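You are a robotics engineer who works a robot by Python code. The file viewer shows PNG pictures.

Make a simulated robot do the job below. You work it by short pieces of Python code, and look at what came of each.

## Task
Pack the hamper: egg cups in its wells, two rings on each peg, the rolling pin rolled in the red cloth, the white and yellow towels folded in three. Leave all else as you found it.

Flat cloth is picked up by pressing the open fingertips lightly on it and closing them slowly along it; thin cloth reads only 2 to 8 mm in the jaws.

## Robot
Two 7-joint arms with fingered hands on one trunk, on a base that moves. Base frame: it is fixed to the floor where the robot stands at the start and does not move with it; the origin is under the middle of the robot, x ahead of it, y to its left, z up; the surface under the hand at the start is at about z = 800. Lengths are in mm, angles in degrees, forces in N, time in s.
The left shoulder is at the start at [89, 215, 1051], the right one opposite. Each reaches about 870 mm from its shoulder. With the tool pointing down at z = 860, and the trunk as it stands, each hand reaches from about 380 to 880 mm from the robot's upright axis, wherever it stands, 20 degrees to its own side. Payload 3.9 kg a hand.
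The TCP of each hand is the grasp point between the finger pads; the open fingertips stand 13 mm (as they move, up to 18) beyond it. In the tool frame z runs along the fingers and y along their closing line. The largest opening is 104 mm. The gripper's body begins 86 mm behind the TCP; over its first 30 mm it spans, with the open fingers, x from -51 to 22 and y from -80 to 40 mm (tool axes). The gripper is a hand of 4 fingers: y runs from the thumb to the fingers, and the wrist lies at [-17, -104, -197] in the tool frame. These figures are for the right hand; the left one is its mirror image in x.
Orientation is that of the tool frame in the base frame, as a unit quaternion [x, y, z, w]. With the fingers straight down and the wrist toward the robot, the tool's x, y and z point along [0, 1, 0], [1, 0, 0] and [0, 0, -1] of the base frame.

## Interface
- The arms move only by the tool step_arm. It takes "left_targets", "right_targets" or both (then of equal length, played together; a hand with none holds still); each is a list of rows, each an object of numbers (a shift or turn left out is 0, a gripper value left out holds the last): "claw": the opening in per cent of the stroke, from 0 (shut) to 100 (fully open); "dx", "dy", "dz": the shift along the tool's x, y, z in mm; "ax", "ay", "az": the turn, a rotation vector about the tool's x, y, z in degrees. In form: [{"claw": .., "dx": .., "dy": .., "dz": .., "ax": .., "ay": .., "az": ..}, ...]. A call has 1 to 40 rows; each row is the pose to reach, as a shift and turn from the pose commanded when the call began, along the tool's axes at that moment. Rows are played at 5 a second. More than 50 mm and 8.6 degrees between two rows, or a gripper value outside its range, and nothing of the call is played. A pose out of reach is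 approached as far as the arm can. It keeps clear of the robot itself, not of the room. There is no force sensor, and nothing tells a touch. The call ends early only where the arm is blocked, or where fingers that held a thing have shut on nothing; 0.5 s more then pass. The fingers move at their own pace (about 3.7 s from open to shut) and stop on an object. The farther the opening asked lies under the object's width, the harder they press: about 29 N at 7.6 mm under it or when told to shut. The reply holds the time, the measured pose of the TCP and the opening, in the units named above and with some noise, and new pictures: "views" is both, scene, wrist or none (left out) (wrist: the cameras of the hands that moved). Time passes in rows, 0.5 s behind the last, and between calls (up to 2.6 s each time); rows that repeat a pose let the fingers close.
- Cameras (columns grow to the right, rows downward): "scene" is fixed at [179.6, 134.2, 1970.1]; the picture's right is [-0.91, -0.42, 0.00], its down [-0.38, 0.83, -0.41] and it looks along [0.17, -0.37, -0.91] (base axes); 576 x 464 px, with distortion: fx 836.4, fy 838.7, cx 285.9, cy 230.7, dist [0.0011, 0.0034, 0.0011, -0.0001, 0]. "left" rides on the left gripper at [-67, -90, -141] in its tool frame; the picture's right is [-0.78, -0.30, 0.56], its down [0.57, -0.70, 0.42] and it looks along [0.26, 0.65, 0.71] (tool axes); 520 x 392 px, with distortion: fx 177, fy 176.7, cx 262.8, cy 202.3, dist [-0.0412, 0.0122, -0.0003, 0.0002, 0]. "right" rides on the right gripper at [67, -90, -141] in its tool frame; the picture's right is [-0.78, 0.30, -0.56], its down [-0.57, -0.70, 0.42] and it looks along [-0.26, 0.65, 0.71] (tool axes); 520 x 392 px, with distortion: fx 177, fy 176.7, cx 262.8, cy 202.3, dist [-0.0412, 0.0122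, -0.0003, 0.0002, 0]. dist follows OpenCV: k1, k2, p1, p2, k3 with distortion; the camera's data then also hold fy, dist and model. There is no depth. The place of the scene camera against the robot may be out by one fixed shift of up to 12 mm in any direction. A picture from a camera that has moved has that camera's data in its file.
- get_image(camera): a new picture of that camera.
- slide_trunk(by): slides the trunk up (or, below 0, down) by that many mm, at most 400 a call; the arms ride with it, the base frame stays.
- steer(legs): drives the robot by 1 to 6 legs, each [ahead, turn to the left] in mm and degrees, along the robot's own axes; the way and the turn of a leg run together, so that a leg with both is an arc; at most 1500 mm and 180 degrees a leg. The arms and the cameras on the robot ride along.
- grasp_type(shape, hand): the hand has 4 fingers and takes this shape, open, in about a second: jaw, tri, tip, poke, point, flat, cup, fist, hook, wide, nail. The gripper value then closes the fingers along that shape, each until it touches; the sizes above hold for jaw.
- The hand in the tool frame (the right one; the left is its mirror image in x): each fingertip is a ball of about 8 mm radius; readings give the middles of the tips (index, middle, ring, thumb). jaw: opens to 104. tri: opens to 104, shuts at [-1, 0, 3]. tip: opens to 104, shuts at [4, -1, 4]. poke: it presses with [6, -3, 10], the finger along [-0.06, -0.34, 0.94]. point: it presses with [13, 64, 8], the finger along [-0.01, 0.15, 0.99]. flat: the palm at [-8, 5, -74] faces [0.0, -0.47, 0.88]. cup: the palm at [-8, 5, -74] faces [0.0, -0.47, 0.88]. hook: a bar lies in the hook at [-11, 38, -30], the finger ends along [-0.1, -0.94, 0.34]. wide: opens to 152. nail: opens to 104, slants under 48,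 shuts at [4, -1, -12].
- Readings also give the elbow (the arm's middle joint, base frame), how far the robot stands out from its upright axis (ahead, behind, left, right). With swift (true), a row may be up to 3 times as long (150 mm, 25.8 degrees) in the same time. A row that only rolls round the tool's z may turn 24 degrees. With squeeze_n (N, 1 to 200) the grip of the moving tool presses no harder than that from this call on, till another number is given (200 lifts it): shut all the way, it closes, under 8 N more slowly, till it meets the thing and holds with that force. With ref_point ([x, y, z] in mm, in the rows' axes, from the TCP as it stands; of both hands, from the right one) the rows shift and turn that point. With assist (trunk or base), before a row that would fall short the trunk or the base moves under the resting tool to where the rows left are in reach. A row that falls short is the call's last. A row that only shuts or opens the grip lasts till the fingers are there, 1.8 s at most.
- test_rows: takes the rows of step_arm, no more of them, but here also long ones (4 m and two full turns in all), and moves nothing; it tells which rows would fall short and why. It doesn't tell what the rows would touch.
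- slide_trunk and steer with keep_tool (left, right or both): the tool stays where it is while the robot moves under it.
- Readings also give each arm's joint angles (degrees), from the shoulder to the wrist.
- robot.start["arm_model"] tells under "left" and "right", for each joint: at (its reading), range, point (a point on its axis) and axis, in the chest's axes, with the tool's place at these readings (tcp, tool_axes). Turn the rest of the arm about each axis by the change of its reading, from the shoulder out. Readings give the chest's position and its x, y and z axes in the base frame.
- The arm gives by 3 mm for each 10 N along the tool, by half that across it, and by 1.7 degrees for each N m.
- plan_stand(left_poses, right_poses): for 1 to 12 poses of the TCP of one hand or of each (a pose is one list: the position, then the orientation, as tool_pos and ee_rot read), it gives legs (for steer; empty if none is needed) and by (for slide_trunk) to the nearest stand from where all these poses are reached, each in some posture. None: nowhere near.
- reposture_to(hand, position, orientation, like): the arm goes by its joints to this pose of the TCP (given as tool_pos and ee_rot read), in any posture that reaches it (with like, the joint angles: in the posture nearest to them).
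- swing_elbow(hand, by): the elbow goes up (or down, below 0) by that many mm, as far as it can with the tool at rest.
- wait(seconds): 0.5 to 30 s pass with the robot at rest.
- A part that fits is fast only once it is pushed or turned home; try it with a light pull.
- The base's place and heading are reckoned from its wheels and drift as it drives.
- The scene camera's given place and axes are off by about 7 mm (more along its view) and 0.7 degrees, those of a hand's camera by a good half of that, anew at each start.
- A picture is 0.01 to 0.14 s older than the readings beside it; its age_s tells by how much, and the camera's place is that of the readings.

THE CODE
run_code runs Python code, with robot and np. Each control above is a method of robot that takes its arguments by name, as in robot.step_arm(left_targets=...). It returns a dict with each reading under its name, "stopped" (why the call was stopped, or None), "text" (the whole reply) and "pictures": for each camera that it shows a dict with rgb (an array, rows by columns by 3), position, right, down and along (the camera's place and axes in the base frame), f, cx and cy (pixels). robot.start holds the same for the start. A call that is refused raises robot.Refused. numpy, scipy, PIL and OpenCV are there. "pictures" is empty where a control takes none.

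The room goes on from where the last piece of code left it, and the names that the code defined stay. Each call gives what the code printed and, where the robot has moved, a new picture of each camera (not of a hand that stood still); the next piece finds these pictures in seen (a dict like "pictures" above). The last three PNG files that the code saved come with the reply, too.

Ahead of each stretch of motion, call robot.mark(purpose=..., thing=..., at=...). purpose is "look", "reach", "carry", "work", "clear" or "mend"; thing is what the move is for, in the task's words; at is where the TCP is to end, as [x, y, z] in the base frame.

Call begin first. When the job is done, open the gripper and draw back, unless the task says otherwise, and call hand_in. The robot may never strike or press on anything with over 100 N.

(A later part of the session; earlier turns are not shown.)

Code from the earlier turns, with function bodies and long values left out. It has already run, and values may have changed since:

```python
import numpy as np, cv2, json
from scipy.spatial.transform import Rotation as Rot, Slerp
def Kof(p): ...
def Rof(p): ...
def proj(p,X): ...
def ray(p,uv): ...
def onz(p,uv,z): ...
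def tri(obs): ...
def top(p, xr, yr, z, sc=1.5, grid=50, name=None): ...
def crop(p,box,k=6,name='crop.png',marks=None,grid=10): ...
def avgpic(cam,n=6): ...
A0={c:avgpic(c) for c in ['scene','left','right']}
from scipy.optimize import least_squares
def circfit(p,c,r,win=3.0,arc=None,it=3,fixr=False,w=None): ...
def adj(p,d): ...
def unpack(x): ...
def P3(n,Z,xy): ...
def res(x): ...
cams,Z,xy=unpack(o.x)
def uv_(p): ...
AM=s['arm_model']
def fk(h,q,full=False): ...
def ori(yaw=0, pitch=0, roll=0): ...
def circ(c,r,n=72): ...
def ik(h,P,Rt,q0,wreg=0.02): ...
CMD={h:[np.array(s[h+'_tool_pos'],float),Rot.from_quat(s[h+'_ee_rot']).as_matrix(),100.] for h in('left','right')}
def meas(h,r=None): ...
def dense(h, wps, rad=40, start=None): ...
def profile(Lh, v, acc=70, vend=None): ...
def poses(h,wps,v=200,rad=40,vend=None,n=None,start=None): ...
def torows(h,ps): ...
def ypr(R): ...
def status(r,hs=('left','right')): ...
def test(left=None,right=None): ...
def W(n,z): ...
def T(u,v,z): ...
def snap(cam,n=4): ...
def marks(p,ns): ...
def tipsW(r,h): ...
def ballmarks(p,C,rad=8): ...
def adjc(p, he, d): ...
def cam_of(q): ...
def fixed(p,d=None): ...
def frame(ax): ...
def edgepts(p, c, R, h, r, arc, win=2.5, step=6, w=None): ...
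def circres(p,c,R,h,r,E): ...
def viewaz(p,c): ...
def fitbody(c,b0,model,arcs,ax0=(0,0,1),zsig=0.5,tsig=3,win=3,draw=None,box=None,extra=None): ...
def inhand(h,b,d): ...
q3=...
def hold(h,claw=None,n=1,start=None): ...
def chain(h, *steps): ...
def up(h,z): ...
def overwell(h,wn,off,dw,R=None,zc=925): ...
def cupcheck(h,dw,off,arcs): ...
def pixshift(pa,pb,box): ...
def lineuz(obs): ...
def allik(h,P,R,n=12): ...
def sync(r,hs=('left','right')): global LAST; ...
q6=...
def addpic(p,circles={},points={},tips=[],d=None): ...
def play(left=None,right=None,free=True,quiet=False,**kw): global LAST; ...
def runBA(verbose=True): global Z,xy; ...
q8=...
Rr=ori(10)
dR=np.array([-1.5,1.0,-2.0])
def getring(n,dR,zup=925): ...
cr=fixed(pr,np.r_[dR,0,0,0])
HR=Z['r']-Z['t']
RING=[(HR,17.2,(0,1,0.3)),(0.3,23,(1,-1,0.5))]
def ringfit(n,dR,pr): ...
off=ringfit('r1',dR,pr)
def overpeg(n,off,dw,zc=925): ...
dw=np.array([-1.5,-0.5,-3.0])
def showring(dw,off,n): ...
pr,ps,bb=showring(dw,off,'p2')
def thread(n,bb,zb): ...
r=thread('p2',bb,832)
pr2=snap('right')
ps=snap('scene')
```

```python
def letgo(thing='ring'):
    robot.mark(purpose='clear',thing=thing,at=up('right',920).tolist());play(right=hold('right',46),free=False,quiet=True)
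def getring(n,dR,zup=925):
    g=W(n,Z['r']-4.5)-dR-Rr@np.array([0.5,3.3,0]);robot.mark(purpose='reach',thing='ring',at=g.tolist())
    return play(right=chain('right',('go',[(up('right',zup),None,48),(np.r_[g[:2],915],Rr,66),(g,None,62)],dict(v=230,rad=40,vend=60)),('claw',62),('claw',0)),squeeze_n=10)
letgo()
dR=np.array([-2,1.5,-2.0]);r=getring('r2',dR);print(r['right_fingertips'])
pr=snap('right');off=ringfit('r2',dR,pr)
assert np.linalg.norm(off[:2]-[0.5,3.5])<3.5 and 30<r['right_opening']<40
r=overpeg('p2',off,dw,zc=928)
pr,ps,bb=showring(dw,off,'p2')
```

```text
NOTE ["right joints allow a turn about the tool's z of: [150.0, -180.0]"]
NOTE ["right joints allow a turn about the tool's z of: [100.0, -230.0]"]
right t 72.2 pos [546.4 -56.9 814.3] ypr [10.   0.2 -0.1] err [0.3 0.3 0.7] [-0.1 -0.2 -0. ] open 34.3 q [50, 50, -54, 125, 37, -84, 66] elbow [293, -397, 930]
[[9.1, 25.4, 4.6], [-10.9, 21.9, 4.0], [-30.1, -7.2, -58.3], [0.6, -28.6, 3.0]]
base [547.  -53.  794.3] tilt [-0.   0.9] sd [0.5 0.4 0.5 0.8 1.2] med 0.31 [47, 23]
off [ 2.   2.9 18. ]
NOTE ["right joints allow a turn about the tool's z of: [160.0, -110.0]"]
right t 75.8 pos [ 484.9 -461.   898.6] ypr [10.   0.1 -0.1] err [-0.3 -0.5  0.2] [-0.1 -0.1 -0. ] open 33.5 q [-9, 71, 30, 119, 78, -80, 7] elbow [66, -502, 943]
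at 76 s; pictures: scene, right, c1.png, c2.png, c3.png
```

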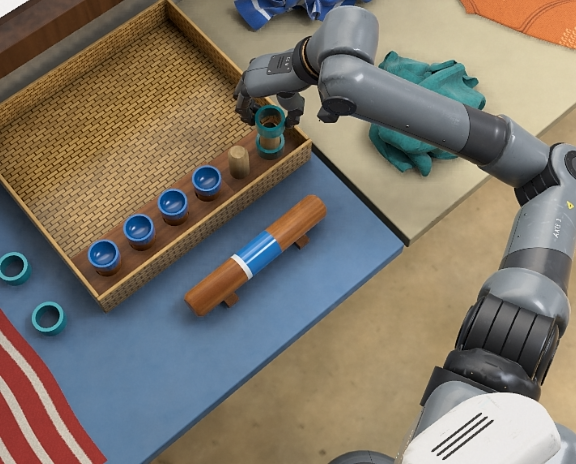

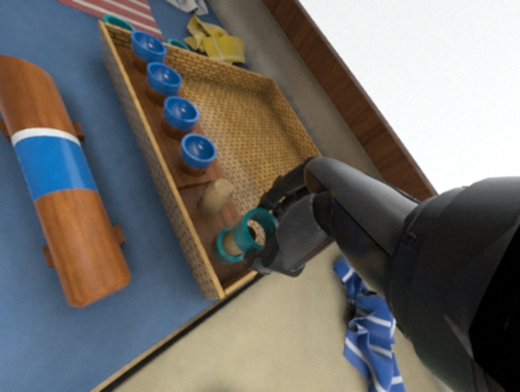

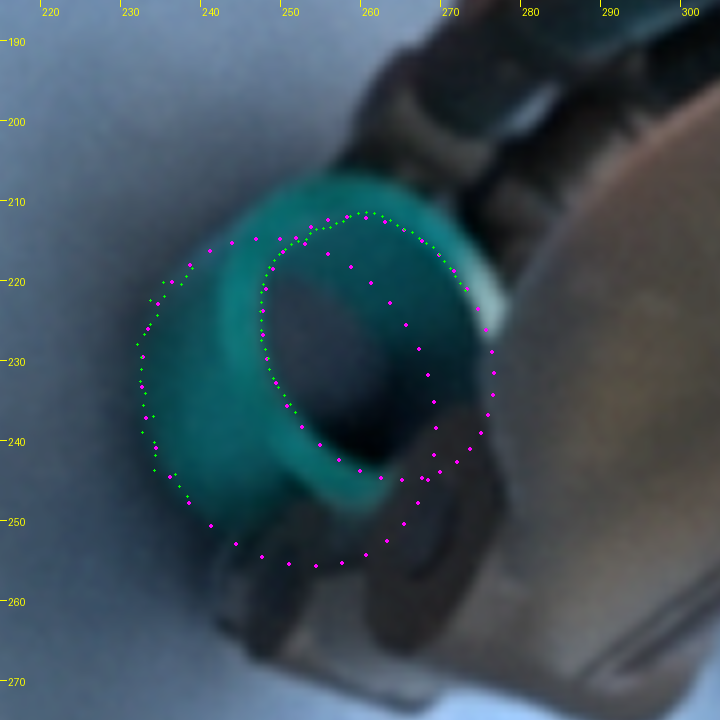

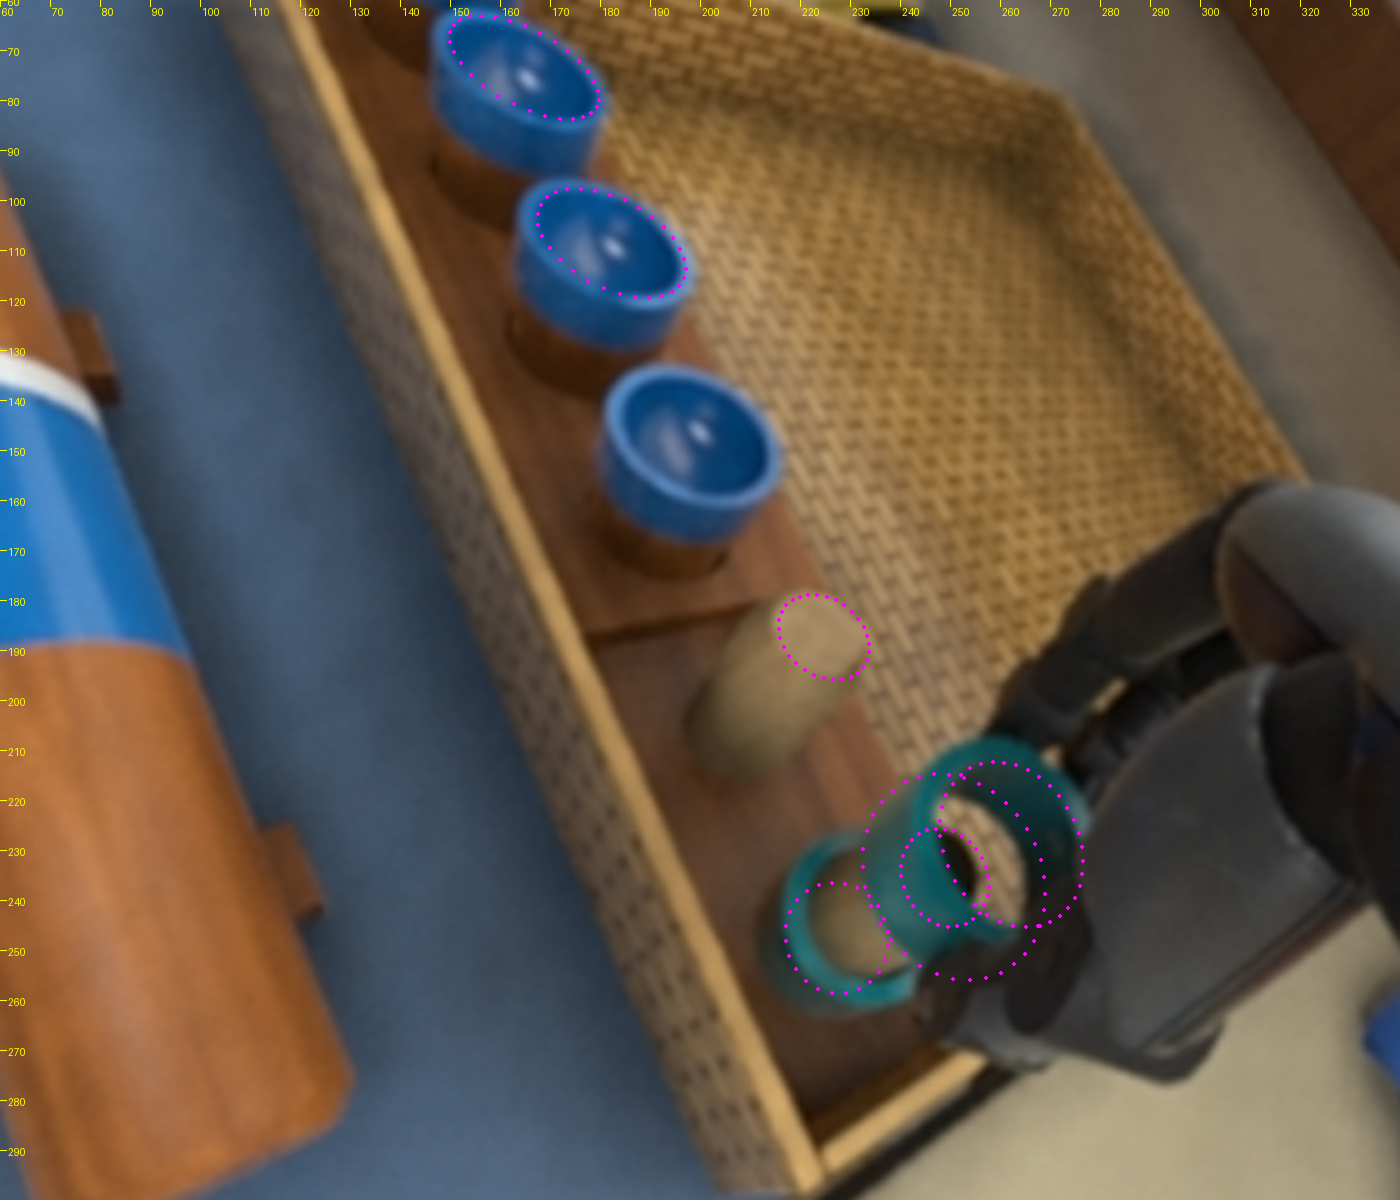

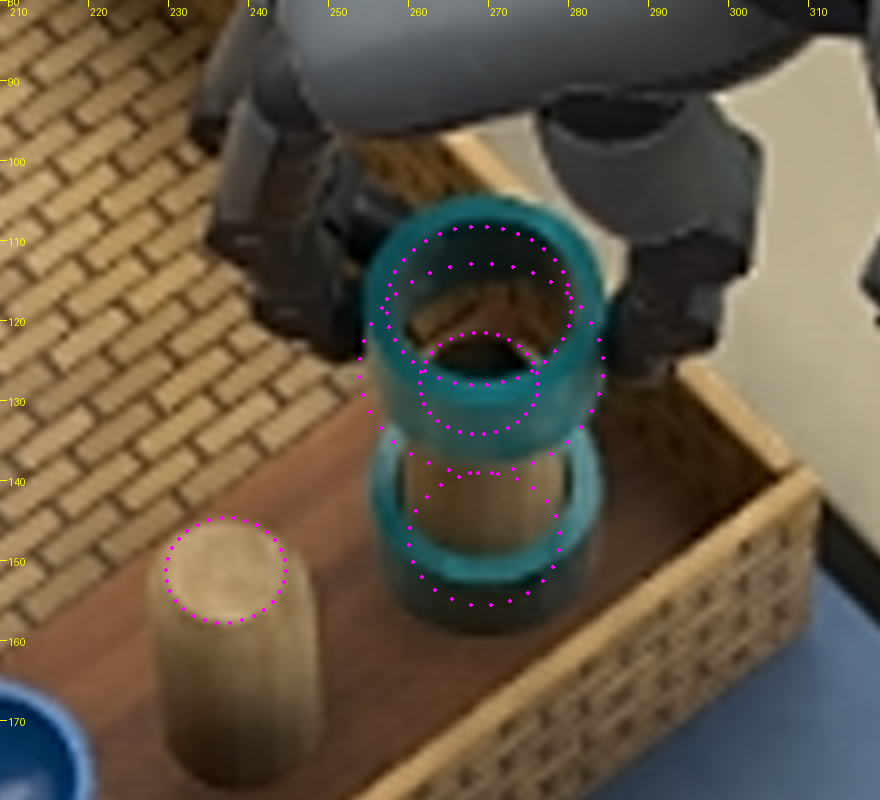

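```python
r=thread('p2',bb+[0.2,-0.8,0],838.5)
pr2=snap('right');sh=pixshift(pr,pr2,(234,208,250,245));print(sh)
assert abs(meas('right')[0][2]-CMD['right'][0][2])<1.5
letgo()
dR=np.array([-2.5,2,-1.5]);r=getring('r3',dR);print(r['right_fingertips'])
pr=snap('right');off=ringfit('r3',dR,pr)
assert np.linalg.norm(off[:2]-[0.5,3.5])<3.5 and 30<r['right_opening']<40
off[:2]=0.5*(off[:2]+[1.0,3.5])
dw=np.array([-1.5,-0.3,-3.0]);Rr=ori(5)
r=overpeg('p1',off,dw,zc=928)
pr,ps,bb=showring(dw,off,'p1')
```

```text
NOTE ["right joints allow a turn about the tool's z of: [150.0, -180.0]"]
right t 77.2 pos [ 486.  -459.6  859.5] ypr [10.1  0.1 -0.1] err [ 0.8 -0.2  0. ] [-0.1 -0.1  0.1] open 33.5 q [-12, 68, 27, 120, 74, -76, 6] elbow [57, -497, 928]
(array([0., 0.]), 0.9655098915100098)
NOTE ["right joints allow a turn about the tool's z of: [150.0, -180.0]"]
NOTE ["right joints allow a turn about the tool's z of: [120.0, -110.0]"]
right t 84.8 pos [658.1 -74.8 814.8] ypr [10.   0.4 -0.1] err [0.4 0.6 1.7] [-0.  -0.4 -0. ] open 34.7 q [56, 43, -52, 100, 42, -76, 52] elbow [323, -360, 934]
[[8.9, 26.0, 4.3], [-11.5, 22.2, 5.1], [-30.0, -7.0, -59.1], [-0.1, -28.4, 2.8]]
base [659.2 -70.5 794.4] tilt [0.2 1. ] sd [0.5 0.4 0.6 0.9 1.1] med 0.31 [47, 22]
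off [ 1.7  3.8 18.9]
NOTE ["right joints allow a turn about the tool's z of: [140.0, -190.0]"]
right t 88.1 pos [ 510.3 -403.2  898.4] ypr [ 4.9 -0.   0. ] err [ 0.3  0.3 -0.9] [ 0.   0.  -0.1] open 35.5 q [-4, 78, 19, 124, 73, -75, 24] elbow [87, -508, 971]
at 88 s; pictures: scene, right, c1.png, c2.png, c3.png
```

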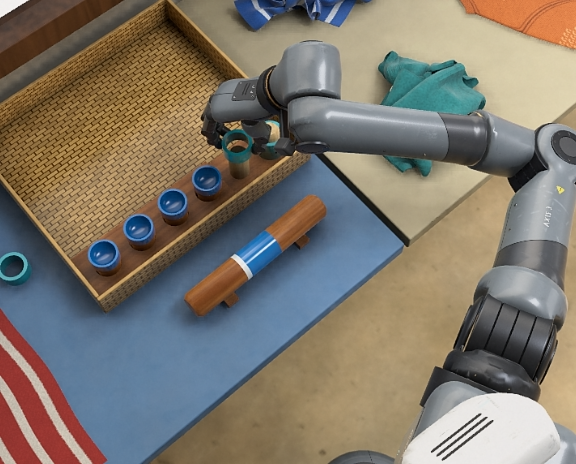

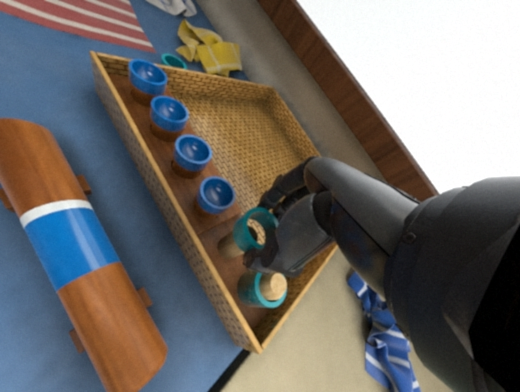

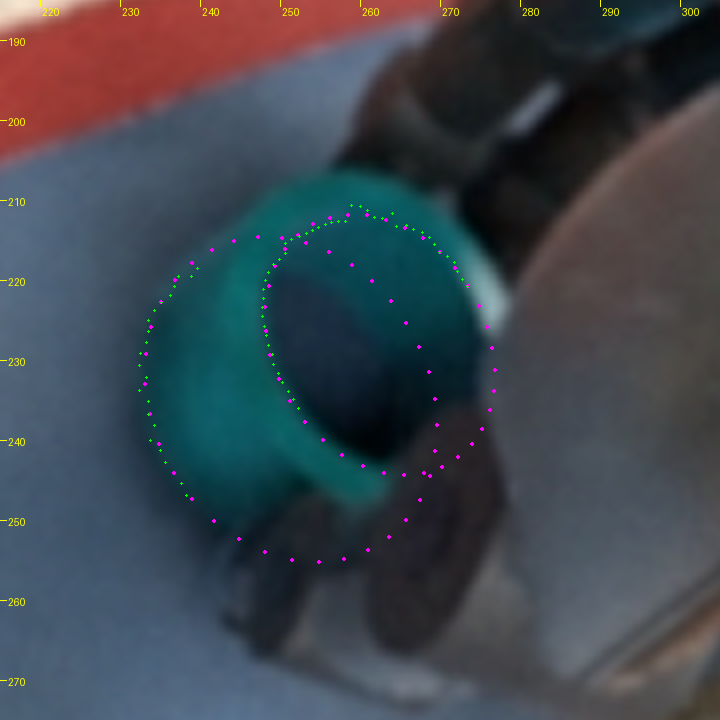

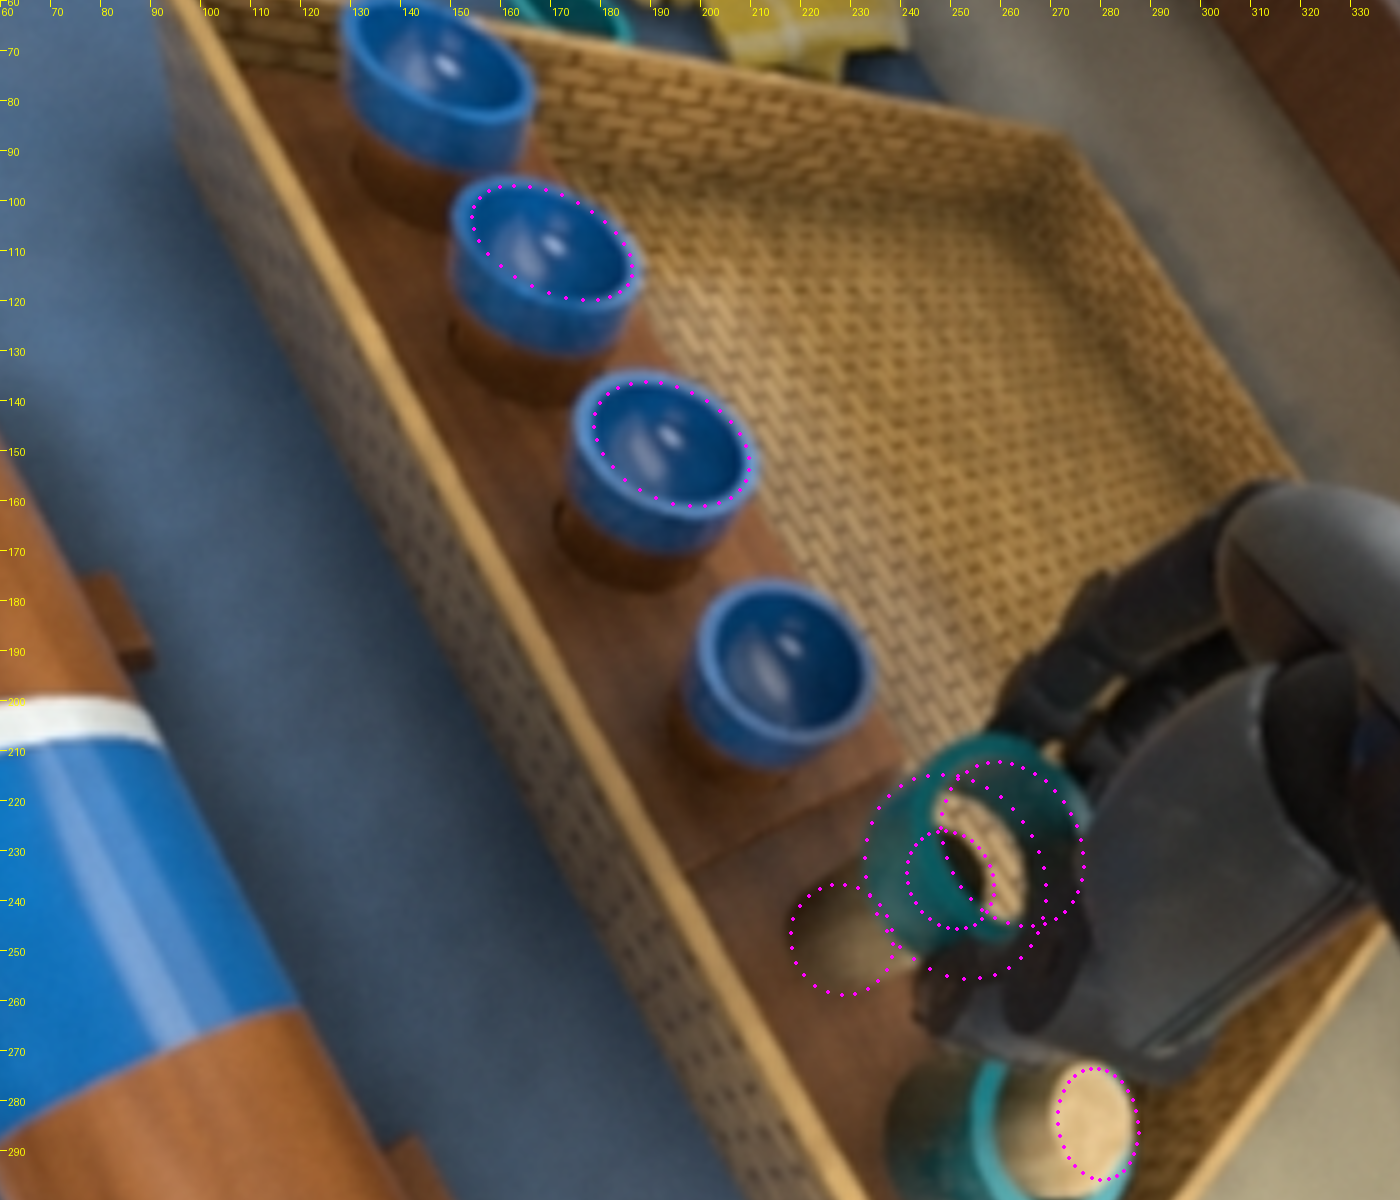

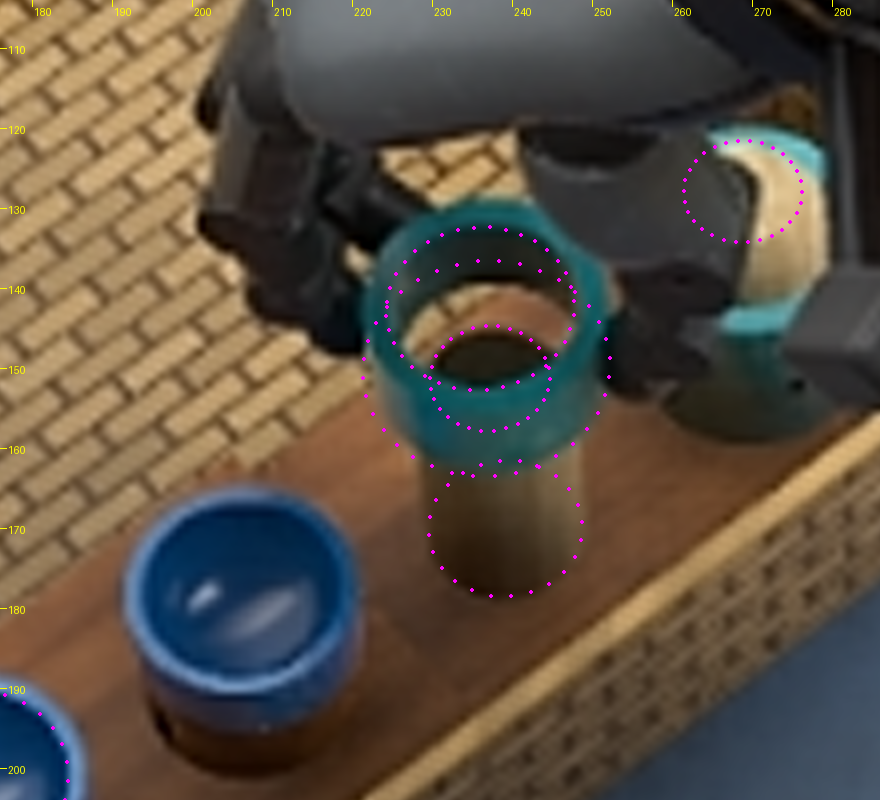

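```python
r=thread('p1',bb,834)
pr2=snap('right');sh=pixshift(pr,pr2,(234,208,250,245));print(sh)
assert abs(meas('right')[0][2]-CMD['right'][0][2])<1.5
letgo()
dR=np.array([-3,2,-1.0]);r=getring('r4',dR);print(r['right_fingertips'])
pr=snap('right');off=ringfit('r4',dR,pr)
assert np.linalg.norm(off[:2]-[0.5,3.5])<3.5 and 30<r['right_opening']<40
off[:2]=0.5*(off[:2]+[1.0,3.5])
r=overpeg('p1',off,dw,zc=928)
pr,ps,bb=showring(dw,off,'p1')
```

```text
NOTE ["right joints allow a turn about the tool's z of: [140.0, -190.0]"]
right t 89.8 pos [ 510.2 -404.1  855.9] ypr [ 4.9 -0.1 -0.1] err [ 0.3 -0.5 -0.4] [-0.1  0.1 -0. ] open 35.5 q [-7, 75, 15, 124, 68, -71, 24] elbow [78, -505, 954]
(array([ 0.5 , -0.25]), 0.9015600681304932)
NOTE ["right joints allow a turn about the tool's z of: [140.0, -190.0]"]
NOTE ["right joints allow a turn about the tool's z of: [70.0, -60.0]"]
right t 97.0 pos [ 746.4 -119.9  815.3] ypr [4.9 0.4 0.1] err [-0.1  0.1  2.7] [ 0.1 -0.4 -0.1] open 35.5 q [63, 37, -51, 76, 44, -69, 43] elbow [346, -324, 951]
[[9.4, 26.6, 4.3], [-11.2, 21.4, 4.0], [-28.8, -7.5, -59.1], [-0.2, -28.8, 3.2]]
base [ 749.7 -116.8  794.6] tilt [-0.4  0.6] sd [0.7 0.4 0.8 1.  1. ] med 0.21 [47, 23]
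off [ 0.6  6.2 19.7]
NOTE ["right joints allow a turn about the tool's z of: [140.0, -190.0]"]
right t 100.3 pos [ 508.9 -403.2  899.1] ypr [ 5.1 -0.2 -0.1] err [ 0.1 -0.2 -1. ] [-0.1  0.2  0.1] open 35.5 q [-6, 80, 20, 124, 74, -73, 24] elbow [82, -510, 985]
at 100 s; pictures: scene, c1.png, c2.png, c3.png
```

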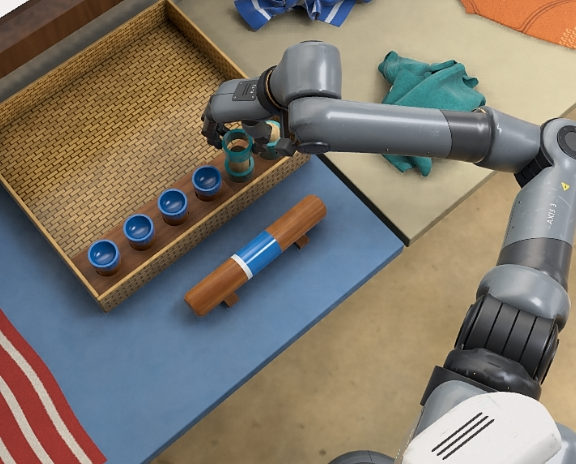

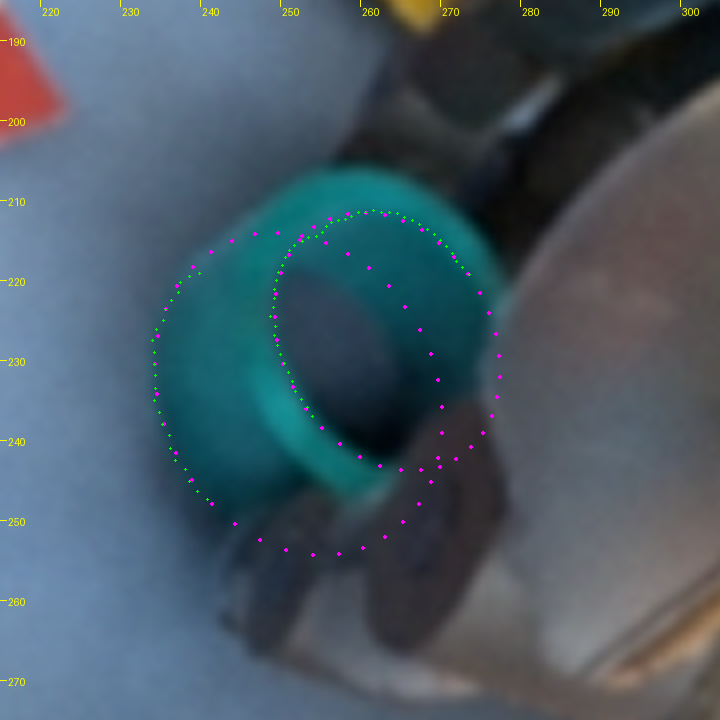

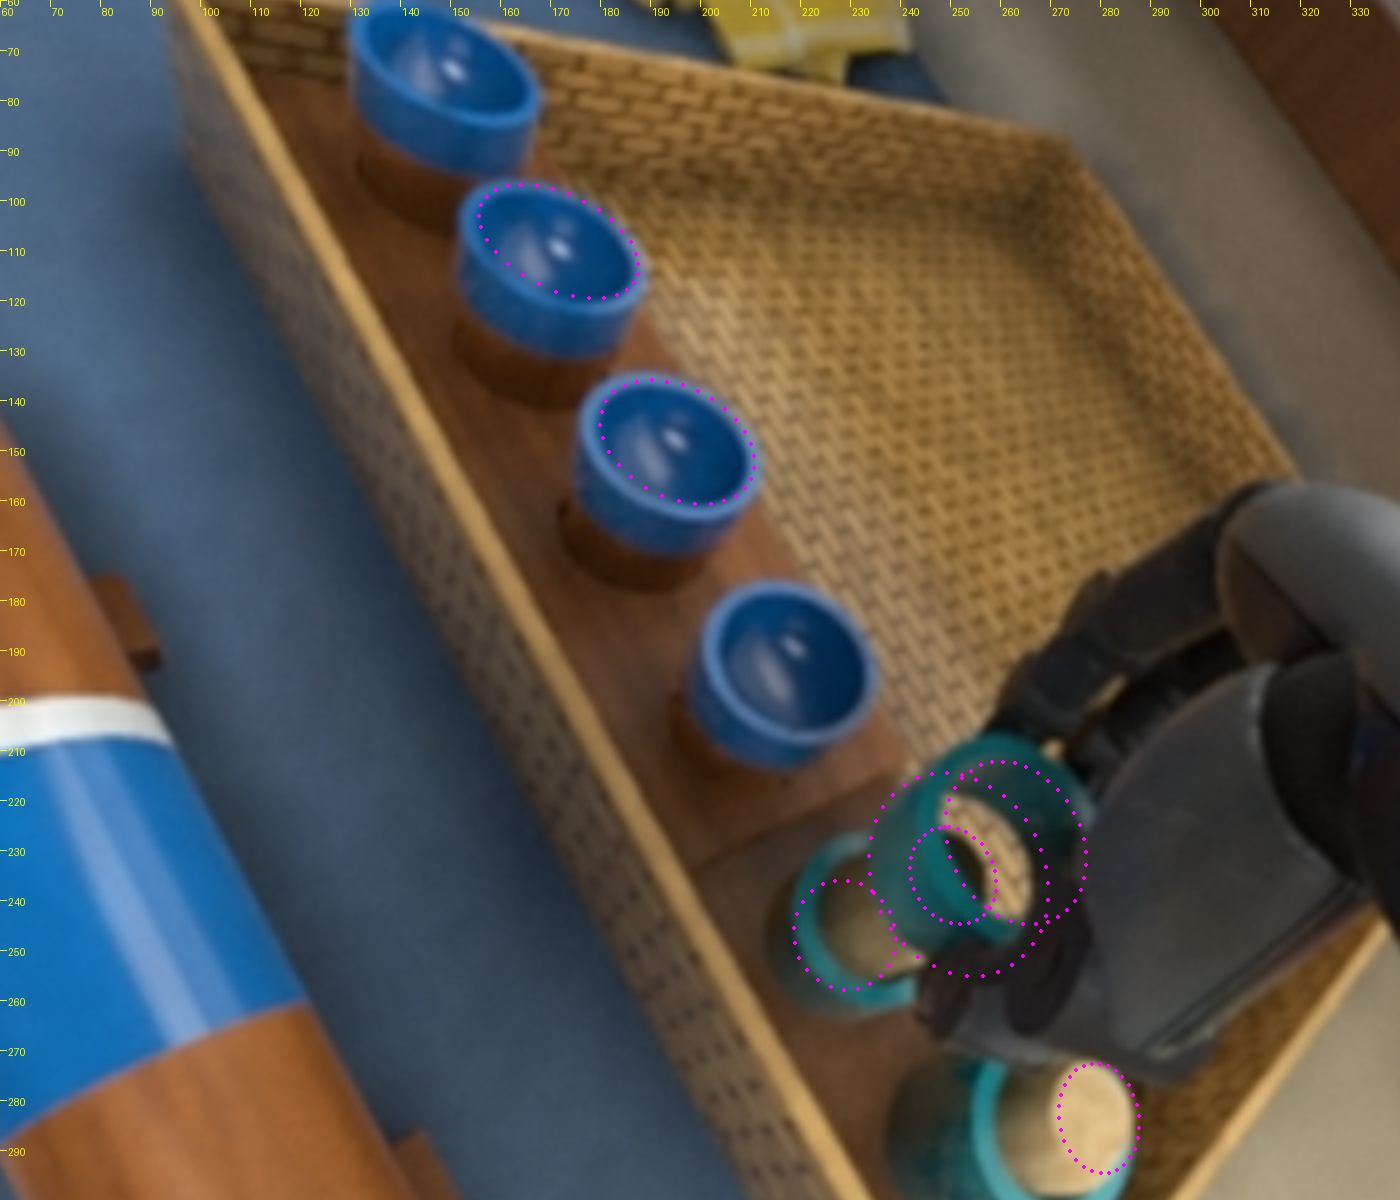

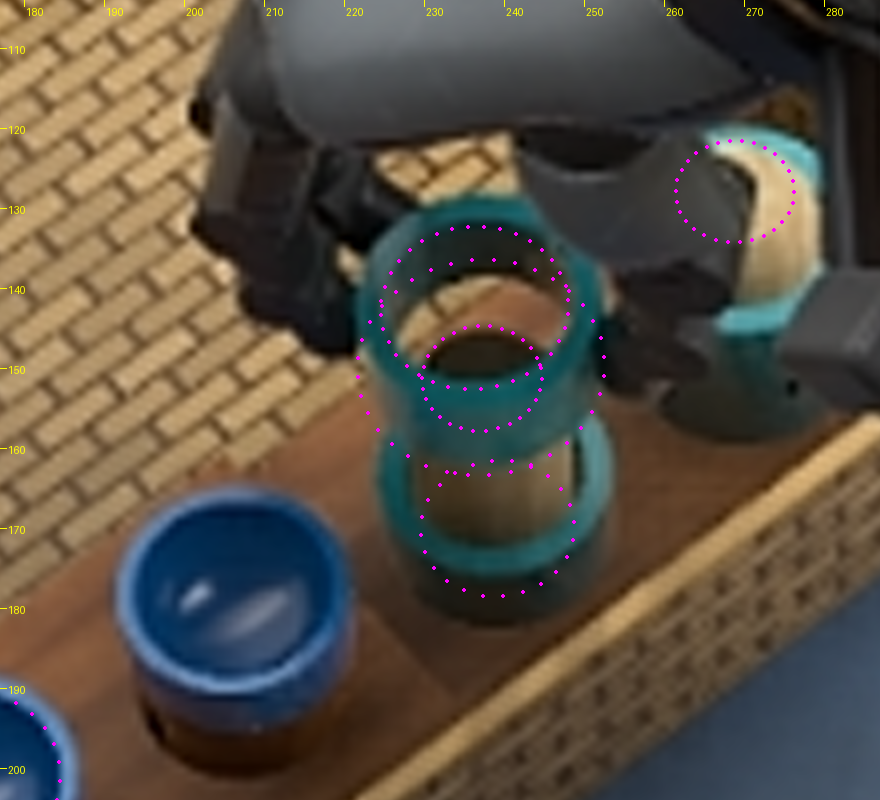

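```python
r=thread('p1',bb+[0.2,-0.6,0],838.5)
pr2=snap('right');sh=pixshift(pr,pr2,(234,208,250,245));print(sh)
assert abs(meas('right')[0][2]-CMD['right'][0][2])<1.5
letgo()
# the pin: both ends and radius, from earlier pictures
cs=fixed(A0['scene']);c3=cam_of(q3);c8=cam_of(q8)
def tangent(c_,px):
    d_=ray(c_,px)[0];return c_['position'],d_
sil=[(cs,(200,282)),(cs,(290,208.6)),(cs,(215,306)),(cs,(315,223.5)),(c8,(70,221)),(c8,(200,366)),(c8,(20,298)),(c8,(100,383))]
def f(x):
    a=T(x[0],0,x[1]);b=T(x[2],-150,x[1]);ax_=(b-a)/np.linalg.norm(b-a);o_=[]
    for c_,px in sil:
        p_,d_=tangent(c_,px);n=np.cross(d_,ax_);n/=np.linalg.norm(n);o_.append(abs((p_-a)@n)-x[3])
    return o_
o=least_squares(f,[505,822,507,21]);print(o.x.round(1),np.round(o.fun,1))
for px in[(188.5,306),(319,201.5),(184,299),(326,211)]: print(uv_(onz(cs,px,o.x[1]+5)[0]).round(1))
c6=cam_of(q6)
for px in[(472.5,185.3),(345.3,130),(271.3,201.5),(340.5,293.7),(308.3,346.5)]: print(uv_(onz(c6,px,795.5)[0]).round(1))
```

```text
NOTE ["right joints allow a turn about the tool's z of: [140.0, -190.0]"]
right t 101.8 pos [ 509.4 -403.   861.5] ypr [ 5.1 -0.2 -0.1] err [ 0.7 -0.7 -0.3] [-0.1  0.2  0.1] open 35.5 q [-8, 78, 16, 124, 69, -69, 25] elbow [75, -508, 971]
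(array([0.5 , 0.25]), 0.9345411658287048)
NOTE ["right joints allow a turn about the tool's z of: [140.0, -190.0]"]
[502.3 823.8 505.3  20.7] [-0.7 -0.  -0.2 -0.3  0.6  0.1 -0.1  0.6]
[503.5  47.4]
[ 506.2 -204.4]
[516.   45.8]
[ 487.5 -201.8]
[413.5 263.3]
[718.3 254.4]
[721.2 556.4]
[415.5 565.8]
[380.7 679.2]
at 103 s; pictures: scene, right
```

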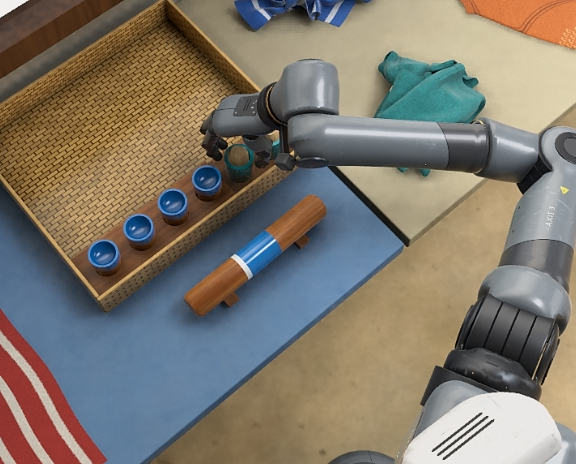

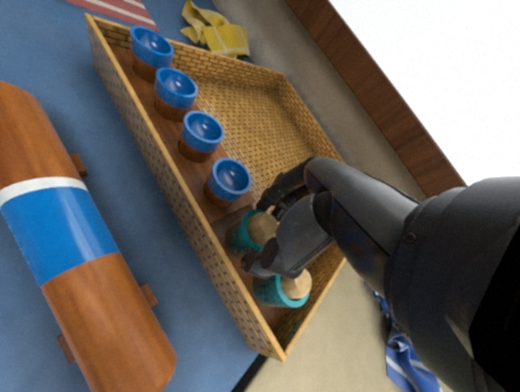

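```python
def fkfast(h):
    m=AM[h];A=np.array(m['axis']);A=A/np.linalg.norm(A,axis=1,keepdims=True);Pp=np.array(m['point']);at=np.radians(m['at']);tcp=np.array(m['tcp']);Rt0=np.array(m['tool_axes']).T
    Ks=[np.array([[0,-a[2],a[1]],[a[2],0,-a[0]],[-a[1],a[0],0]]) for a in A];K2=[k@k for k in Ks];I=np.eye(3)
    def f(q):  # q: (N,7) radians
        N=len(q);R=np.tile(I,(N,1,1));t=np.zeros((N,3));pts=np.zeros((N,7,3));ax=np.zeros((N,7,3))
        for i in range(7):
            pts[:,i]=R@Pp[i]+t;ax[:,i]=R@A[i];d=(q[:,i]-at[i])[:,None,None]
            Ri=I+np.sin(d)*Ks[i]+(1-np.cos(d))*K2[i];t=t+np.einsum('nij,nj->ni',R,Pp[i]-Ri@Pp[i]);R=R@Ri
        return R@tcp+t,R@Rt0,pts,ax
    return f
FK={h:fkfast(h) for h in('left','right')}
def ikb(h,P,R,q0,it=70):
    rg=np.radians(np.array(AM[h]['range'],float));rg[1,0]=np.radians(0);mid=rg.mean(1);half=(rg[:,1]-rg[:,0])/2;q=np.radians(np.array(q0,float))*np.ones((len(P),1))
    for k in range(it):
        p,Rq,pts,ax=FK[h](q);e=np.c_[P-p,200*Rot.from_matrix(R@Rq.transpose(0,2,1)).as_rotvec()]
        J=np.concatenate([np.cross(ax,p[:,None]-pts),200*ax],2).transpose(0,2,1)
        Jp=J.transpose(0,2,1)@np.linalg.inv(J@J.transpose(0,2,1)+100*np.eye(6));dq=np.einsum('nij,nj->ni',Jp,e)
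        z=(q-mid)/half
        if k<it-6: g=-0.25*z**3;dq+=g-np.einsum('nij,nj->ni',Jp@J,g)
        dq*=np.minimum(1,0.25/np.abs(dq).max(1,keepdims=True));q=np.clip(q+dq,rg[:,0],rg[:,1])
    err=np.linalg.norm(e,axis=1);mg=np.degrees(np.minimum(q-rg[:,0],rg[:,1]-q));mg[:,3]=np.minimum(np.degrees(rg[3,1]-q[:,3])*1.5,np.degrees(q[:,3])-25)
    return np.degrees(q),np.where(err<2,mg.min(1),-err/3)
KEY={'right':[(545,410,816,0,0),(425,320,808,10,0),(570,320,850,10,0),(470,325,780,10,28),(750,325,780,10,28),(720,410,818,10,0),(720,-53,835,0,0),(850,-53,835,0,10),(780,230,810,20,0),(830,230,810,20,0),(740,270,1100,20,0),(470,270,815,20,0),(750,280,808,10,0),(610,260,808,60,0),(780,-200,830,45,0),(880,-200,830,45,0)],
'left':[(425,500,808,-10,0),(570,500,850,-10,0),(470,495,780,-10,28),(750,495,780,-10,28),(780,450,810,-20,0),(880,560,810,-20,0),(740,550,1100,-20,0),(470,550,815,-20,0),(750,540,808,-10,0),(610,560,808,-60,0),(780,90,830,-60,0),(880,90,830,-60,0)]}
import itertools
cands=list(itertools.product([0,50,100,150],[100,170,240,310],[-15,0,15,30],[0,80,160]))
res_={}
for h in KEY:
    Ps=[];Rs=[]
    for bu,bv,hd,dz in cands:
        Rb=Rot.from_euler('z',-hd,degrees=True).as_matrix()
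        for u_,v_,z_,yw,pt in KEY[h]: Ps.append(Rb@np.array([u_-bu,v_-bv,z_-1024-dz]));Rs.append(Rb@ori(yw,pt))
    Ps=np.array(Ps);Rs=np.array(Rs);best=None
    for q0 in[(56,60,-50,100,52,-70,50),(20,80,-10,110,70,-60,20)]:
        q,m=ikb(h,Ps,Rs,q0);best=m if best is None else np.maximum(best,m)
    res_[h]=best.reshape(len(cands),-1)
M=np.c_[res_['right'],res_['left']];sc=np.minimum(M,15).sum(1)
for i in np.argsort(-sc)[:12]: print(cands[i],round(sc[i]),res_['right'][i].round().astype(int),res_['left'][i].round().astype(int))
```

```text
(150, 170, 0, 80) 292 [ 1  3 23  4 11  2 32 54 31 26 38 12 23 37 50 17] [-14   1   8  56  61  36  41   5  57  49  30   6]
(150, 240, 0, 160) 292 [ 7 12 22 19 15 10 46 52 34 29 42 20 27 39 40 -9] [ -5   5  29  44  55  36  46  16  61  44  14 -42]
(150, 100, 15, 80) 284 [ 5 11 22 -5 15 10 17 52 40 37 33  6 31 33 61 50] [  7  20  21  57  49 -11  36  18  57  40  16 -39]
(100, 240, 0, 160) 279 [  9  14  28  18  13   6  61  46  29  22  44  25  24  42  14 -21] [  2  16  35  42  49  -1  49  19  59  58   0 -27]
(100, 100, 15, 0) 273 [12 23 28 -4 20 11 25 53 42 37 30 11 34 37 49 33] [ -3  30  20  57  44 -21  16  23  49  33   7 -41]
(150, 170, 0, 160) 264 [-16   1  17   6   5 -18  44  46  25  19  38  16  17  35  54  -1] [ 11  15  13  49  61  24  50   7  68  55  25 -15]
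(150, 170, 15, 160) 264 [10  6 15 12 19 17 30 65 42 40 37 21 34 33 56 30] [  7  21  28  41  40 -10  46  17  49  51  -8 -68]
(150, 100, 15, 0) 261 [ 11  18  26 -15  19  15  10  45  42  42  29   5  35  25  51  45] [  0  18 -13  61  54  -7  28  13  57  35  19 -27]
(100, 170, 0, 80) 259 [  2  13  24   5   9 -14  48  48  26  18  33  21  19  38  44  -9] [ -5  13   9  59  61  -1  39  12  67  46  22 -13]
(150, 170, 0, 0) 256 [ 6 12 29 -5 15  7 26 54 36 30 33  1 28 30 45 23] [-20  -6  -8  42  55  41  32 -13  51  39  33  13]
(100, 170, 0, 0) 255 [ 7 18 29  0 14  1 42 54 30 23 30  9 24 42 42 -8] [-15  10  -3  55  58   8  31   3  61  41  26 -11]
(100, 100, 15, 80) 254 [ 7 12 25  1 15  6 31 57 37 32 35 14 29 44 55 29] [  8  33  33  51  39 -27  34  27  44  38   1 -55]
at 103 s; pictures: none, as the robot has not moved
```

```python
def evalst(KEY,cands):
    out={}
    for h in KEY:
        Ps=[];Rs=[]
        for bu,bv,hd,dz in cands:
            Rb=Rot.from_euler('z',-hd,degrees=True).as_matrix()
            for u_,v_,z_,yw,pt in KEY[h]: Ps.append(Rb@np.array([u_-bu,v_-bv,z_-1024-dz]));Rs.append(Rb@ori(yw,pt))
        Ps=np.array(Ps);Rs=np.array(Rs);best=None
        for q0 in[(56,60,-50,100,52,-70,50),(20,80,-10,110,70,-60,20)]:
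            q,m=ikb(h,Ps,Rs,q0);best=m if best is None else np.maximum(best,m)
        out[h]=best.reshape(len(cands),-1)
    M=np.concatenate([out[h] for h in out],1);sc=np.minimum(M,25).sum(1)+3*np.minimum(M.min(1),25)
    for i in np.argsort(-sc)[:8]: print(cands[i],round(sc[i]),*[out[h][i].round().astype(int) for h in out])
    return out
K1={'right':[(545,410,816,0,0),(425,310,808,25,0),(570,310,850,25,0),(470,325,830,15,28),(760,325,830,15,28),(720,410,818,0,0)],
'left':[(425,510,808,-25,0),(570,510,850,-25,0),(470,495,830,-15,28),(760,495,830,-15,28)]}
c1=list(itertools.product([0,50,100,150],[150,200,250,300,400],[-10,0,10,20,30],[0,80,160,240]))
o1=evalst(K1,c1);print()
K2={'right':[(720,-53,835,0,0),(880,-53,835,0,20),(780,230,810,20,0),(830,230,810,20,0),(760,270,1100,30,20),(520,270,815,30,0),(770,280,808,20,0),(640,260,808,70,0),(780,-200,830,60,0),(860,-200,830,60,0)],
'left':[(780,450,810,-20,0),(880,560,810,-20,0),(760,550,1100,-30,20),(520,550,815,-30,0),(770,540,808,-20,0),(640,560,808,-70,0),(780,90,830,-70,0),(860,90,830,-70,0)]}
c2=list(itertools.product([50,100,150,200],[100,150,200,250,300],[-15,0,15],[0,80,160]))
o2=evalst(K2,c2)
```

```text
(50, 200, 20, 160) 300 [21 25 36 24 30 21] [23 54 38 29]
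(100, 400, 0, 240) 298 [24 22 35 42 27 21] [20 34 41 28]
(100, 250, 20, 240) 292 [18 31 35 31 30 23] [28 50 46 21]
(100, 400, 10, 240) 289 [29 17 26 38 33 32] [26 43 42 20]
(50, 400, 0, 240) 289 [25 28 48 42 23 17] [27 46 44 24]
(100, 300, 10, 240) 289 [18 28 37 35 27 19] [23 41 38 27]
(0, 300, 10, 160) 288 [27 20 44 34 28 18] [22 53 35 26]
(150, 300, 20, 240) 287 [19 22 20 40 35 29] [20 38 41 23]

(150, 100, 0, 0) 478 [26 48 24 19 33 26 16 32 41 33] [61 24 37 20 58 29 40 25]
(200, 150, 0, 160) 462 [30 43 25 22 40 19 18 33 49 35] [57 43 48 15 65 45 32 20]
(200, 100, 0, 80) 457 [19 44 23 20 36 18 16 30 49 44] [51 42 41 16 65 34 43 32]
(150, 150, 0, 80) 453 [32 46 28 23 41 23 21 36 42 16] [63 32 47 16 68 39 31 14]
(200, 100, 0, 0) 441 [11 49 28 24 37 17 20 34 44 39] [46 47 36 11 59 28 47 36]
(150, 100, 0, 80) 439 [33 41 20 14 33 21 12 28 46 28] [67 17 43 24 64 34 37 21]
(200, 150, 0, 80) 435 [17 49 31 28 43 17 24 38 45 40] [46 52 46  7 55 40 37 26]
(150, 150, 0, 0) 433 [25 53 33 27 41 13 25 40 37 22] [57 37 41  8 61 34 34 18]
at 103 s; pictures: none, as the robot has not moved
```

```python
for pos in[(90,42),(100,100),(100,150),(130,130),(50,130),(150,150)]:
    print('---',pos)
    cc=[(pos[0],pos[1],hd,dz) for hd in(10,20,30,40) for dz in(0,80,160,240)]
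    import io,contextlib
    b=io.StringIO()
    with contextlib.redirect_stdout(b): evalst(K1,cc)
    print('\n'.join(b.getvalue().split('\n')[:2]))
    cc=[(pos[0],pos[1],hd,dz) for hd in(-15,-5,5,15) for dz in(0,80,160)];b=io.StringIO()
    with contextlib.redirect_stdout(b): evalst(K2,cc)
    print('\n'.join(b.getvalue().split('\n')[:2]))
```

```text
--- (90, 42)
(90, 42, 30, 0) 216 [22 18 29  2 31 19] [34 48 26 30]
(90, 42, 30, 80) 209 [17 12 28  4 27 14] [39 54 39 24]
(90, 42, 5, 0) 210 [40 42 15  0 24 23  4 26 41 11] [ 47 -23  15  41  31  20  27 -12]
(90, 42, 15, 0) 158 [30 53 32 25 39 33 23 40 43 33] [ 32 -31  -5  50   5  16  -4 -26]
--- (100, 100)
(100, 100, 30, 160) 250 [16 18 27 12 28 20] [34 51 45 23]
(100, 100, 30, 80) 218 [17  5 24  8 31 27] [24 57 29 31]
(100, 100, 5, 0) 306 [37 49 27 19 35 29 19 36 38  2] [ 56 -12  36  33  49  27  23 -10]
(100, 100, 5, 80) 269 [43 43 22 14 36 28 14 32 43 -1] [ 54 -15  42  37  44  31  19 -13]
--- (100, 150)
(100, 150, 30, 160) 263 [12 22 27 18 32 28] [26 50 39 27]
(100, 150, 20, 160) 250 [15 19 31 14 26 15] [18 48 36 40]
(100, 150, -5, 0) 300 [ 46  40  19   9  29  29  12  30  30 -11] [60 16 40 16 59 32 34 -3]
(100, 150, 5, 80) 290 [42 47 30 24 43 27 23 39 39 -6] [ 54  -9  47  26  53  36  12 -14]
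--- (130, 130)
(130, 130, 30, 240) 249 [12 20 33 15 26 18] [39 49 57 24]
(130, 130, 30, 160) 241 [10 17 24 14 30 26] [23 54 38 34]
(130, 130, -5, 0) 370 [39 42 20 12 29 27 12 29 37 -3] [61 30 38 14 61 30 41 26]
(130, 130, 5, 0) 369 [26 55 35 29 43 16 27 42 38 24] [57  4 40 19 56 31 25 -5]
--- (50, 130)
(50, 130, 30, 80) 244 [18 10 26 16 35 30] [31 48 32 19]
(50, 130, 20, 80) 243 [21 16 34 12 28 13] [20 58 30 38]
(50, 130, 5, 0) 189 [ 47  46  25  12  34  33  17  36  24 -13] [ 43 -22  28  39  34  27  -5 -25]
(50, 130, 5, 80) 120 [ 50  40  20  -4  35  33  12  32  18 -17] [ 39 -28  39  42  28  31  -8 -31]
--- (150, 150)
(150, 150, 30, 240) 254 [11 21 33 17 28 21] [33 51 52 27]
(150, 150, 40, 240) 247 [15 25 29 20 32 29] [42 39 54  9]
(150, 150, -5, 0) 398 [32 46 25 19 34 18 18 34 36  3] [51 43 48  5 61 31 42 28]
(150, 150, 5, 80) 394 [26 51 34 30 47 19 27 42 42 27] [62 23 48 15 64 39 23 -3]
at 103 s; pictures: none, as the robot has not moved
```

```python
ANG=-np.degrees(np.arctan2(*(xy['FL']-xy['FR'])));U=np.array([np.cos(np.radians(ANG)),np.sin(np.radians(ANG))]);V=np.array([-U[1],U[0]]);print(ANG,uv_(xy['FL']),uv_(xy['BR']))
o=least_squares(f,[505,822,507,21]);print(o.x.round(1))
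for px in[(188.5,306),(319,201.5)]: print(uv_(onz(cs,px,o.x[1]+5)[0]).round(1))
pinyaw=ANG+np.degrees(np.arctan2(o.x[2]-o.x[0],150));pu=o.x[0]+(o.x[2]-o.x[0])*78/150
dR=np.array([-1.5,-0.3,-3.0]);Rg=ori(pinyaw)
g=T(pu,-78,o.x[1]+2)-Rg@np.array([-3,1.5,0])-dR;print(g,pinyaw)
test(right=poses('right',[(up('right',915),),(np.r_[g[:2],905],Rg,70),(g,)]))
test(right=poses('right',[(up('right',915),),(np.r_[g[:2],905],ori(pinyaw,-12),70),(g,)]))
```

```text
-24.69783524829609 [586.06442735 140.96515669] [ 953.97155558 -258.08641549]
[502.3 823.8 505.4  20.7]
[503.5  47.5]
[ 506.3 -204.3]
[ 426.53058728 -277.75851348  828.77431198] -23.53257495756317
right hand would fall short: row 6, 7, 8, 9 (row 6: joint 4 at its end (1 is at the shoulder); short by 29.0 mm and 7.0 degrees; another posture of the arm reaches the last pose; with assist the robot looks for a place from which the rows are in reach)
right fingertips at the last pose, as now bent (base frame): [[460.0, -282.0, 824.0], [451.0, -301.0, 824.0], [408.0, -303.0, 883.0], [396.0, -265.0, 825.0]]
every row is in reach
right fingertips at the last pose, as now bent (base frame): [[459.0, -281.0, 818.0], [449.0, -300.0, 818.0], [419.0, -308.0, 883.0], [396.0, -265.0, 832.0]]
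at 103 s; pictures: scene
```

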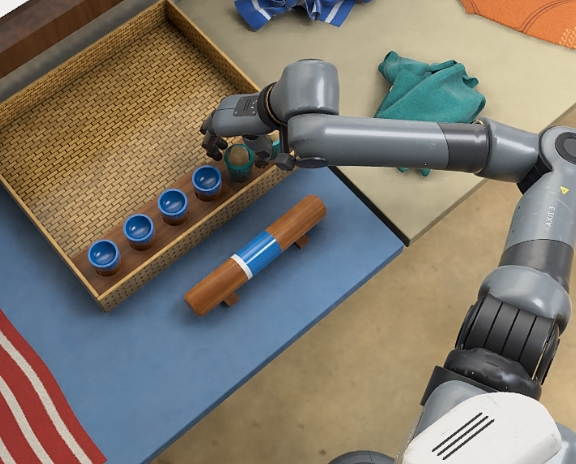

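```python
def play_quiet_notes(): pass
Rg=ori(pinyaw,-12);g=T(pu,-78,o.x[1])-Rg@np.array([-3,1.5,2])-dR
robot.mark(purpose='reach',thing='rolling pin',at=g.tolist())
play(right=poses('right',[(up('right',918),None,50),(g+[0,0,70],Rg,75)],v=180,rad=40))
r=robot.grasp_type(shape='jaw',hand='right');LAST=r;print(r['right_opening'],r['right_fingertips']);CMD['right'][2]=r['right_opening']/1.04
ps=snap('scene');pr=snap('right');cr=fixed(pr,np.r_[dR,0,0,0])
ax_=np.array([np.cos(np.radians(pinyaw+90)),np.sin(np.radians(pinyaw+90)),0]);pc=T(pu,-78,o.x[1])
def pinmarks(c_,pc,ax_,r_=20.7,L=125):
    n=np.cross(ax_,[0,0,1]);t=np.linspace(0,2*np.pi,30,endpoint=False)
    return list(proj(c_,np.concatenate([pc+ax_*k+r_*(np.outer(np.cos(t),n)+np.outer(np.sin(t),[0,0,1])) for k in(-L,0,L)])))
crop(cr,(60,20,400,392),3,'c1.png',marks=pinmarks(cr,pc,ax_));crop(ps,(80,90,340,330),5,'c2.png')
```

```text
NOTE ["right joints allow a turn about the tool's z of: [100.0, -240.0]"]
right t 105.4 pos [ 427.2 -278.2  898.2] ypr [-23.4 -12.   -0.1] err [ 0.3 -0.3 -0.8] [-0.1  0.   0.2] open 77.2 q [-3, 105, 16, 144, 84, -80, 81] elbow [97, -500, 1106]
94.0 [[12.1, 57.4, 3.3], [-10.6, 59.1, 4.1], [-34.1, 52.5, 1.9], [0.2, -60.4, 0.3]]
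at 107 s; pictures: scene, right, c1.png, c2.png
```

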